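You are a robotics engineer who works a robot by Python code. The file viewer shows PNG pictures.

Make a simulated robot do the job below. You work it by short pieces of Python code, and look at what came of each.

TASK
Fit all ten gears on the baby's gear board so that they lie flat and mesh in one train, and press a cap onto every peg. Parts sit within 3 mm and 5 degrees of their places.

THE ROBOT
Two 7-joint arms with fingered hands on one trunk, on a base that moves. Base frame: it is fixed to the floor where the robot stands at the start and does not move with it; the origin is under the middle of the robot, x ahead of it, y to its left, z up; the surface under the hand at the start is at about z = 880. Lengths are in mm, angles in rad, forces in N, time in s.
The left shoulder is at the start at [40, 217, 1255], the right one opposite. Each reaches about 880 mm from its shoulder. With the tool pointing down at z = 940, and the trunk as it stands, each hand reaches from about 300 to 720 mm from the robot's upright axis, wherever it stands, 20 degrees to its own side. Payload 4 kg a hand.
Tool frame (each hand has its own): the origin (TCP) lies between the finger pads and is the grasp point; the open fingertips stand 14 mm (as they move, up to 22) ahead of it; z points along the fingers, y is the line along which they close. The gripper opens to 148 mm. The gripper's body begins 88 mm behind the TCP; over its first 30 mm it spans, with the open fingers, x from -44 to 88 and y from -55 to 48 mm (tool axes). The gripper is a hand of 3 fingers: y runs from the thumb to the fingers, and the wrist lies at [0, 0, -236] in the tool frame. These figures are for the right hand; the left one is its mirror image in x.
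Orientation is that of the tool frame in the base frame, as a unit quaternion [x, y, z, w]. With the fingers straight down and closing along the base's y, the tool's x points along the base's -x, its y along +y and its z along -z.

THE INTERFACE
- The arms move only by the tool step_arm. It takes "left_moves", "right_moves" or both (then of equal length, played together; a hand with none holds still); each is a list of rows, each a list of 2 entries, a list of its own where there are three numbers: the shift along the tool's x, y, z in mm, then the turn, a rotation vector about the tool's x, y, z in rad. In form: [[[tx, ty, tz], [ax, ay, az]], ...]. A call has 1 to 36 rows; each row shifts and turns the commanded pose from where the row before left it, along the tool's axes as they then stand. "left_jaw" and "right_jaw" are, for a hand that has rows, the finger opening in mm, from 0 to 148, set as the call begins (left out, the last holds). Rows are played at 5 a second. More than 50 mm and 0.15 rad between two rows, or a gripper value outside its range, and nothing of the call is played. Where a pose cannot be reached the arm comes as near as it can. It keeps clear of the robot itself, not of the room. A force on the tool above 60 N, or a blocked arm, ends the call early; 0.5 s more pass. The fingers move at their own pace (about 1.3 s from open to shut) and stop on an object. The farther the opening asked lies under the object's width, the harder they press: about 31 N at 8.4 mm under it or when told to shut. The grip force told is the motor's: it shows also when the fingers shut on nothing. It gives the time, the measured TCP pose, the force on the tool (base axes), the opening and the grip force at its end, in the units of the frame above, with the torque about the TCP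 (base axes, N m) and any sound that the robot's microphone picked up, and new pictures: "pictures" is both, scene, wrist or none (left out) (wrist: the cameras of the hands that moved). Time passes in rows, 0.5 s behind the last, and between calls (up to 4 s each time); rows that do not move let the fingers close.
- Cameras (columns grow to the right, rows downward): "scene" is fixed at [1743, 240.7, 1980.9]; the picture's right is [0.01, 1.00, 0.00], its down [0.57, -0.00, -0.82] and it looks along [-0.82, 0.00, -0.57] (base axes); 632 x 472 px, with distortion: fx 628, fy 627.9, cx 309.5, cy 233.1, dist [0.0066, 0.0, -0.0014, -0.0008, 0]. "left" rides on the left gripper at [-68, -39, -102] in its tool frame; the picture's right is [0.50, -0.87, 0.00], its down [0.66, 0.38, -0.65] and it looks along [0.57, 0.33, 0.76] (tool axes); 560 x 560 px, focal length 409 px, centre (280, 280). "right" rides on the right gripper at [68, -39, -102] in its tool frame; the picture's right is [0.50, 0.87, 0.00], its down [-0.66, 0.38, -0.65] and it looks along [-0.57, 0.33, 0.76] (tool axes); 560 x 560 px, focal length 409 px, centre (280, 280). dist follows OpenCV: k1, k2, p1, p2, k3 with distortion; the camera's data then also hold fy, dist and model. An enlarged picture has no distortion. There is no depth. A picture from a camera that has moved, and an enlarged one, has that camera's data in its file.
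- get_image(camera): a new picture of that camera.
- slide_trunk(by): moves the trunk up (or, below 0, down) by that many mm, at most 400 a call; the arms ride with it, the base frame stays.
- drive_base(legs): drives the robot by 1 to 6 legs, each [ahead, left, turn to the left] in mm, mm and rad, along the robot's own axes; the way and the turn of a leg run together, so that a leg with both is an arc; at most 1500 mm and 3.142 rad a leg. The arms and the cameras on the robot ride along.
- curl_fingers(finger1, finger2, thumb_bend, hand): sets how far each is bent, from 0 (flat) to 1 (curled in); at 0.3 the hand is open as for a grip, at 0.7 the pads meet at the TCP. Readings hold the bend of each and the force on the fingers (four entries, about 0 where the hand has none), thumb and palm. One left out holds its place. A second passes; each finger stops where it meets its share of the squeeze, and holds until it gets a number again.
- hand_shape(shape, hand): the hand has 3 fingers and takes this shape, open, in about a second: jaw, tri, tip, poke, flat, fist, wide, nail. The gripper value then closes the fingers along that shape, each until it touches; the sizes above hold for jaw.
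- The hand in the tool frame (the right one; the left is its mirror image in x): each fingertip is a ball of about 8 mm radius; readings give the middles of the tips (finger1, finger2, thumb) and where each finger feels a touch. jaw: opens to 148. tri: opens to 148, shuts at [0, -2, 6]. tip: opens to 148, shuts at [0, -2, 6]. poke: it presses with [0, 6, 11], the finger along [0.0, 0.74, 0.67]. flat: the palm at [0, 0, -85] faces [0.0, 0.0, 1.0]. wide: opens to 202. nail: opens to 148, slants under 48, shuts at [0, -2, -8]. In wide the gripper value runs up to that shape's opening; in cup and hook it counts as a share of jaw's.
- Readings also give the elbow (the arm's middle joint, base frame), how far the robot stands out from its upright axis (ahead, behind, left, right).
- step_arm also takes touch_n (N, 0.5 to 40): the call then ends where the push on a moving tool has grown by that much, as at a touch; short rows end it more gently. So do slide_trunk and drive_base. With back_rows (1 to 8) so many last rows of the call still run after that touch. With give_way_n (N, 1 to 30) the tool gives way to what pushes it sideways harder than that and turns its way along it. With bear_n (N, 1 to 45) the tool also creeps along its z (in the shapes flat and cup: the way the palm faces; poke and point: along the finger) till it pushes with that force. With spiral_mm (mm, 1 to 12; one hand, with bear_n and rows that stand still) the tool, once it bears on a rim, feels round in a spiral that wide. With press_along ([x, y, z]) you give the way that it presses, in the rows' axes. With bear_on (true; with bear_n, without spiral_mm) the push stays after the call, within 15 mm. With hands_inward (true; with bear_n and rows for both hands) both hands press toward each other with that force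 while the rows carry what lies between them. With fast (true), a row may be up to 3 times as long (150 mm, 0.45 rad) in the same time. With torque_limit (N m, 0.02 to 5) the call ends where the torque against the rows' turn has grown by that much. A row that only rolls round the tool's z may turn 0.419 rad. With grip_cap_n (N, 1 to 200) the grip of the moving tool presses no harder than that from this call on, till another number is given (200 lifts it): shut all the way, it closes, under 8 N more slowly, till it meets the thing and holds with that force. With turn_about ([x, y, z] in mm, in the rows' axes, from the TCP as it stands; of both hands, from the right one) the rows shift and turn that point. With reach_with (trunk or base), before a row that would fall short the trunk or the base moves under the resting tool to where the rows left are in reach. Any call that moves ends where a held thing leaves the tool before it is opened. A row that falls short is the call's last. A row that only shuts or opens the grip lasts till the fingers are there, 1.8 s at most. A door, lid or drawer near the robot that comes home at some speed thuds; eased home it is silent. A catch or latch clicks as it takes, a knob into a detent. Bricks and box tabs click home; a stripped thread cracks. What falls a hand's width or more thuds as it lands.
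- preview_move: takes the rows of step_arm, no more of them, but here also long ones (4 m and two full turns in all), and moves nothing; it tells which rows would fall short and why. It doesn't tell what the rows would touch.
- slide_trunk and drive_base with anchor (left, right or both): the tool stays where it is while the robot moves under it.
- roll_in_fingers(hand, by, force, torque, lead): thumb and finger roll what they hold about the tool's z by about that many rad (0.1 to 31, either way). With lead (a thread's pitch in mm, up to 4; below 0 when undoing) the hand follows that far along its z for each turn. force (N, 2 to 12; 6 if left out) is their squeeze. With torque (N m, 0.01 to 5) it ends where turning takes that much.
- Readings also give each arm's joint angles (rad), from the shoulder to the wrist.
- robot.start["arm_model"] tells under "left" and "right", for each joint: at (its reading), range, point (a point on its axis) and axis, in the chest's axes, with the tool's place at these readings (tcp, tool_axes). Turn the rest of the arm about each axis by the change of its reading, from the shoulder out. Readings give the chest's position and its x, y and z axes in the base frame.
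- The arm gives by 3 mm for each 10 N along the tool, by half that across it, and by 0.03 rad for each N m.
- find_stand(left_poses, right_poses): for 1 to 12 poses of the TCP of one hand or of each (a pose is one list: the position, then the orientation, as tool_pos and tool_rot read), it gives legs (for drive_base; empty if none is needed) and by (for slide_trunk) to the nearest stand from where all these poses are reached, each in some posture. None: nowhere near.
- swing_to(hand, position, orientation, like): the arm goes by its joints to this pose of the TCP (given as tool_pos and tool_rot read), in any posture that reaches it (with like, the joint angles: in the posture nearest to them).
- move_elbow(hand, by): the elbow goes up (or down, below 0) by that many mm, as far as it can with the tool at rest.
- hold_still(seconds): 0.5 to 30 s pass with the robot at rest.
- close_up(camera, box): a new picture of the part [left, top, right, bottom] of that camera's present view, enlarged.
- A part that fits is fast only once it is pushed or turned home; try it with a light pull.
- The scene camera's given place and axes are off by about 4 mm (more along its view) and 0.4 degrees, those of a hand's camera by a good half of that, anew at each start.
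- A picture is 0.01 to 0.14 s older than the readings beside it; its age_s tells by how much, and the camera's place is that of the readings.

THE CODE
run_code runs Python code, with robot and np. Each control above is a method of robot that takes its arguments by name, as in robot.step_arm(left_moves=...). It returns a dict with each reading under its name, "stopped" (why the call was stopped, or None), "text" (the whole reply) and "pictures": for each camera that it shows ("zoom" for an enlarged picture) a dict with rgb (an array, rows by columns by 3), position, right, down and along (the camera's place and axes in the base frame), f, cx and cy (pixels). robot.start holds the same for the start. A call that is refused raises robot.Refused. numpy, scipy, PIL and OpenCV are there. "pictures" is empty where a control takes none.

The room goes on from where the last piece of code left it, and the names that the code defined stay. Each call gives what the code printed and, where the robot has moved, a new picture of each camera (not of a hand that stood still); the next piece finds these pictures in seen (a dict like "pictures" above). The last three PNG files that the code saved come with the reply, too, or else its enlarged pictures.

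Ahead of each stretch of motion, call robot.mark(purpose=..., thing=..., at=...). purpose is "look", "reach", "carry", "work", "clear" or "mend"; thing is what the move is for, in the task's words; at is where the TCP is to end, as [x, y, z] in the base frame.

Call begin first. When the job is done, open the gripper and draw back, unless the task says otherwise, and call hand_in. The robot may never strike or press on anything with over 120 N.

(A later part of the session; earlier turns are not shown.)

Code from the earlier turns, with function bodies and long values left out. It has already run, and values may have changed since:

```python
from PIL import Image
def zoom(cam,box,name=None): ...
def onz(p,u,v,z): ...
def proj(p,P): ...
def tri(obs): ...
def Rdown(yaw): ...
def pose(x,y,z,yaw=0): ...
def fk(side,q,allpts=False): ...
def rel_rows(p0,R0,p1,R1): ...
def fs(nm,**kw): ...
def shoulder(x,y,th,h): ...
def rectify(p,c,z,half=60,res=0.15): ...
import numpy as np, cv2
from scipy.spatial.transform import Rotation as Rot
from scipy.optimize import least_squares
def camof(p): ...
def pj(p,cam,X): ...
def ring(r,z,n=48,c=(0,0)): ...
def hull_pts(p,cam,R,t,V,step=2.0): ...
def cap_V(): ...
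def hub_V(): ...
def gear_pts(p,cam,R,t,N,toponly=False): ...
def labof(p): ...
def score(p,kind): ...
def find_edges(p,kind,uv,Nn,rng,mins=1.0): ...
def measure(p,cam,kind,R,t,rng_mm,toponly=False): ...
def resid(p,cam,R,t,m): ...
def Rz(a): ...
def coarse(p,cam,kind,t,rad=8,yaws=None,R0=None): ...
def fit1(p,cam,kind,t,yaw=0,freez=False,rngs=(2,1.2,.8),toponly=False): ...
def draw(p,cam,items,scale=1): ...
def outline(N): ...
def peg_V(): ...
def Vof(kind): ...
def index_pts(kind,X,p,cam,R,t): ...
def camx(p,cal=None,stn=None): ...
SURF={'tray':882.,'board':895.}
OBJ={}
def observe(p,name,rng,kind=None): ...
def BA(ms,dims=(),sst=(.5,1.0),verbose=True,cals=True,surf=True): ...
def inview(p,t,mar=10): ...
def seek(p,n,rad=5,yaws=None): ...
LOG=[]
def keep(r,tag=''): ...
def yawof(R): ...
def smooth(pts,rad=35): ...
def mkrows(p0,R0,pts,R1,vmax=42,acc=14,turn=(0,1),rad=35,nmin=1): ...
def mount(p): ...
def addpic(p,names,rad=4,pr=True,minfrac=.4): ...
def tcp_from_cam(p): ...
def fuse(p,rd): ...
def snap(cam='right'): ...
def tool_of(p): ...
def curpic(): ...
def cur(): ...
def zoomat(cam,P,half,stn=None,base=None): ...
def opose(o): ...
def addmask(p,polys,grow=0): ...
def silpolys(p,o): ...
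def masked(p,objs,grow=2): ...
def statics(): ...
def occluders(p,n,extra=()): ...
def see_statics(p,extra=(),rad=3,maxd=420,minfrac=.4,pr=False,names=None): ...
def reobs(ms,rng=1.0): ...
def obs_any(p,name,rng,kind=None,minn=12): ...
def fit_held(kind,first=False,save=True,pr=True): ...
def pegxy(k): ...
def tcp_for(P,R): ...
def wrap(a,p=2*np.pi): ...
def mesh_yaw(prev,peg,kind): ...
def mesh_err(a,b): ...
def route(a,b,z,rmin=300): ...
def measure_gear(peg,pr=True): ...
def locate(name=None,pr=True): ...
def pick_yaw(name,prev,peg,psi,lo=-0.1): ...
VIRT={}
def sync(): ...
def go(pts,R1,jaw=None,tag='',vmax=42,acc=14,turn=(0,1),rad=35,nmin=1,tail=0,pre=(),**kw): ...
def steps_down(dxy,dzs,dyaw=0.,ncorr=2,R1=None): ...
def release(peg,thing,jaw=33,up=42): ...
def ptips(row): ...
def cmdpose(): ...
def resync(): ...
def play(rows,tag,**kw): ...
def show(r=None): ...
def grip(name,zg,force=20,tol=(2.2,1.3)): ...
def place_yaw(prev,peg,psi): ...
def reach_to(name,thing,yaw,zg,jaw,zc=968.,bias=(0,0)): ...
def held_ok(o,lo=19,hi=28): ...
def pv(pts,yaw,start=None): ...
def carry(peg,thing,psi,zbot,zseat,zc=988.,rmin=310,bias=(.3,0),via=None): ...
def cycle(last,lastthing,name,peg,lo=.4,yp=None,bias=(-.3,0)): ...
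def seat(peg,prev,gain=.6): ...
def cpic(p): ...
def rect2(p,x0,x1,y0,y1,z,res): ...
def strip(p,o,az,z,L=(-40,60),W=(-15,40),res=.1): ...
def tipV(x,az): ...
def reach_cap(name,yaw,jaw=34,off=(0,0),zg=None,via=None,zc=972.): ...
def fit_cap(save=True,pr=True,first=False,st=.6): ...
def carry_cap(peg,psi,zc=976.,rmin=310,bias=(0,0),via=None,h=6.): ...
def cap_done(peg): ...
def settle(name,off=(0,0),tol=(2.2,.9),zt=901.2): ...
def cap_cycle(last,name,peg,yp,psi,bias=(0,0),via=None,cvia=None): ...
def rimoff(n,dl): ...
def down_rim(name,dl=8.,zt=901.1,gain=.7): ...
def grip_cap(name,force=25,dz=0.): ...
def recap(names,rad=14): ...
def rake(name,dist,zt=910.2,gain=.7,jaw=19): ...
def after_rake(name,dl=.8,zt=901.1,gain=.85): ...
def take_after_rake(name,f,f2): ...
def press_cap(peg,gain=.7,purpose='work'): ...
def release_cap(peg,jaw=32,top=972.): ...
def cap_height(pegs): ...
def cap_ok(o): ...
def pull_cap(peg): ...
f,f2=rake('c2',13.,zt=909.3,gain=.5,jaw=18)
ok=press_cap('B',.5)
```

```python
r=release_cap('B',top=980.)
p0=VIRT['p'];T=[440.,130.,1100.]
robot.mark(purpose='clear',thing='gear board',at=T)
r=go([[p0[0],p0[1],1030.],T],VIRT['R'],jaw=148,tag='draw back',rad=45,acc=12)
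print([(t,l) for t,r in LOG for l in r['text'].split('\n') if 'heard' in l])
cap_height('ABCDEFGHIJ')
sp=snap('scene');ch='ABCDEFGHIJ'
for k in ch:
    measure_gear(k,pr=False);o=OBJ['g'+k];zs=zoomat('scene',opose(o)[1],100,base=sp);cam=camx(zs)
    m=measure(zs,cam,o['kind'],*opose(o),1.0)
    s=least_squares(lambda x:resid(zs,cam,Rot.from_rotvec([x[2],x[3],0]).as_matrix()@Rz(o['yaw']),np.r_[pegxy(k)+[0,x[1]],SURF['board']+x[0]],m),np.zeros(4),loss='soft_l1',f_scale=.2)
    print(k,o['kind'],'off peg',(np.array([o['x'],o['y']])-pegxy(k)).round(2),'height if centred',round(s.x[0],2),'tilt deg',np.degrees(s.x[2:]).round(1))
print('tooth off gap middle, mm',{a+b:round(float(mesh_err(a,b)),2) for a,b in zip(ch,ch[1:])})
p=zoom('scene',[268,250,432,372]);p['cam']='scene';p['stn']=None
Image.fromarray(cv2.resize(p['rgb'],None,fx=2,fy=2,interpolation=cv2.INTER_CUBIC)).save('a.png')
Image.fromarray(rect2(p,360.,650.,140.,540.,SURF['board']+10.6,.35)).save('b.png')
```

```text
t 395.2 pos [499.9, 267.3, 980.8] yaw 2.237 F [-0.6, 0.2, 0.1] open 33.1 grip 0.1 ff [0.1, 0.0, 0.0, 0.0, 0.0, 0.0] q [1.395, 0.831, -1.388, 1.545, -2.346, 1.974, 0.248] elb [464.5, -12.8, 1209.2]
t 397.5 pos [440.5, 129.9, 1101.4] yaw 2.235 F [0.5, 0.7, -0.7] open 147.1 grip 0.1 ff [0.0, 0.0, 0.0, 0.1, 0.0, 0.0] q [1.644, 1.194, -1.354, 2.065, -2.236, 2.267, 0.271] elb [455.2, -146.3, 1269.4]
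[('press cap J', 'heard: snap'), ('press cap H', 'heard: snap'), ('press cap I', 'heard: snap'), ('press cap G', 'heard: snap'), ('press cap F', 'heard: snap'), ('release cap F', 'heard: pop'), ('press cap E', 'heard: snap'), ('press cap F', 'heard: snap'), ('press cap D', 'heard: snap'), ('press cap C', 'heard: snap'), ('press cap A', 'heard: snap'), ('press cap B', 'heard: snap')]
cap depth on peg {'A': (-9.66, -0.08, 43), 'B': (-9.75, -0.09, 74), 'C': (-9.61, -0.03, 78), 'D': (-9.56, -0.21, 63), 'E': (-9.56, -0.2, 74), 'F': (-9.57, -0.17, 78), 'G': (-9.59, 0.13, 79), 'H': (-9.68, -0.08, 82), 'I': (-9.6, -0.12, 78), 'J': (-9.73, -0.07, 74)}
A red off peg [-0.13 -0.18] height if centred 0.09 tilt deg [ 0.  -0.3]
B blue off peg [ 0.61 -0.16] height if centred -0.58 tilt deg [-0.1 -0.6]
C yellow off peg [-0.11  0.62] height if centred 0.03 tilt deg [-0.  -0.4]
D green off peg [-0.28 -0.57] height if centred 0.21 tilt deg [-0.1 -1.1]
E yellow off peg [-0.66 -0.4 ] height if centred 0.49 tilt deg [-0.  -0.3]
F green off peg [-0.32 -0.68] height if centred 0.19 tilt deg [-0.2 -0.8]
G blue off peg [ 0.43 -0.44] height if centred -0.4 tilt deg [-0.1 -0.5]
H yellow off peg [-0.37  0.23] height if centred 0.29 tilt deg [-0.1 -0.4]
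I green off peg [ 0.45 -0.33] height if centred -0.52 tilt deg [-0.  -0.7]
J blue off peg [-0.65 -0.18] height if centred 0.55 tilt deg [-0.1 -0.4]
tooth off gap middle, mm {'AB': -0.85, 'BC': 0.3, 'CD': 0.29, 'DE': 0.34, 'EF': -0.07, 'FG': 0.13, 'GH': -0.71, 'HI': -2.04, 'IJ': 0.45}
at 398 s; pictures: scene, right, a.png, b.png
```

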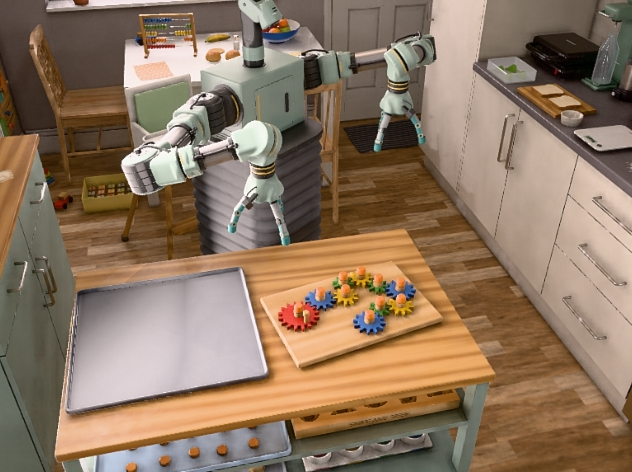

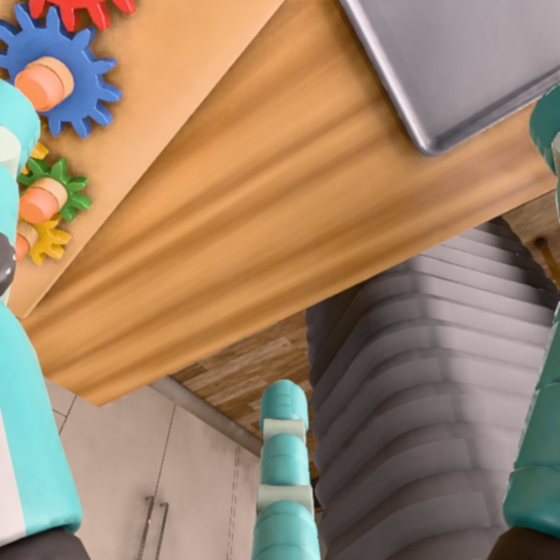

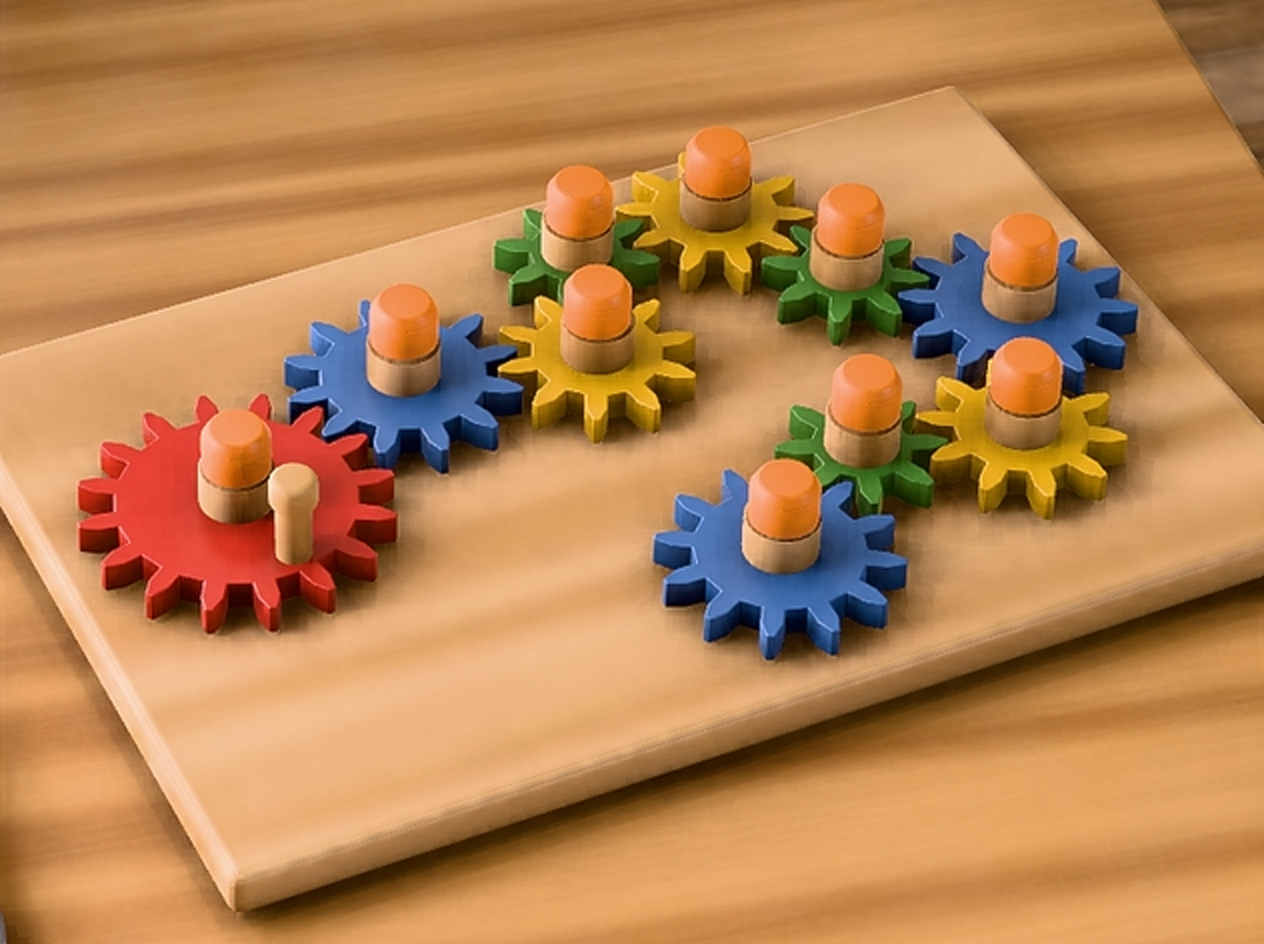

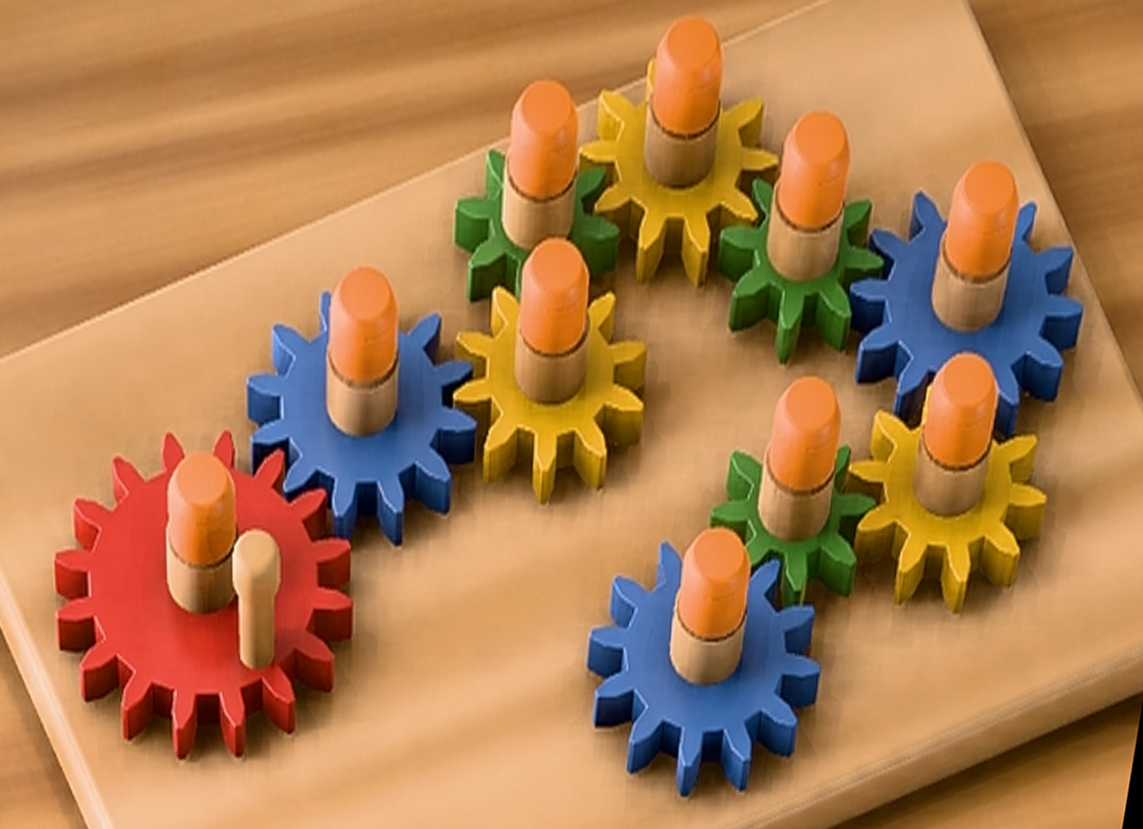

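Request:
hand_in()

```text
Handed in.
```

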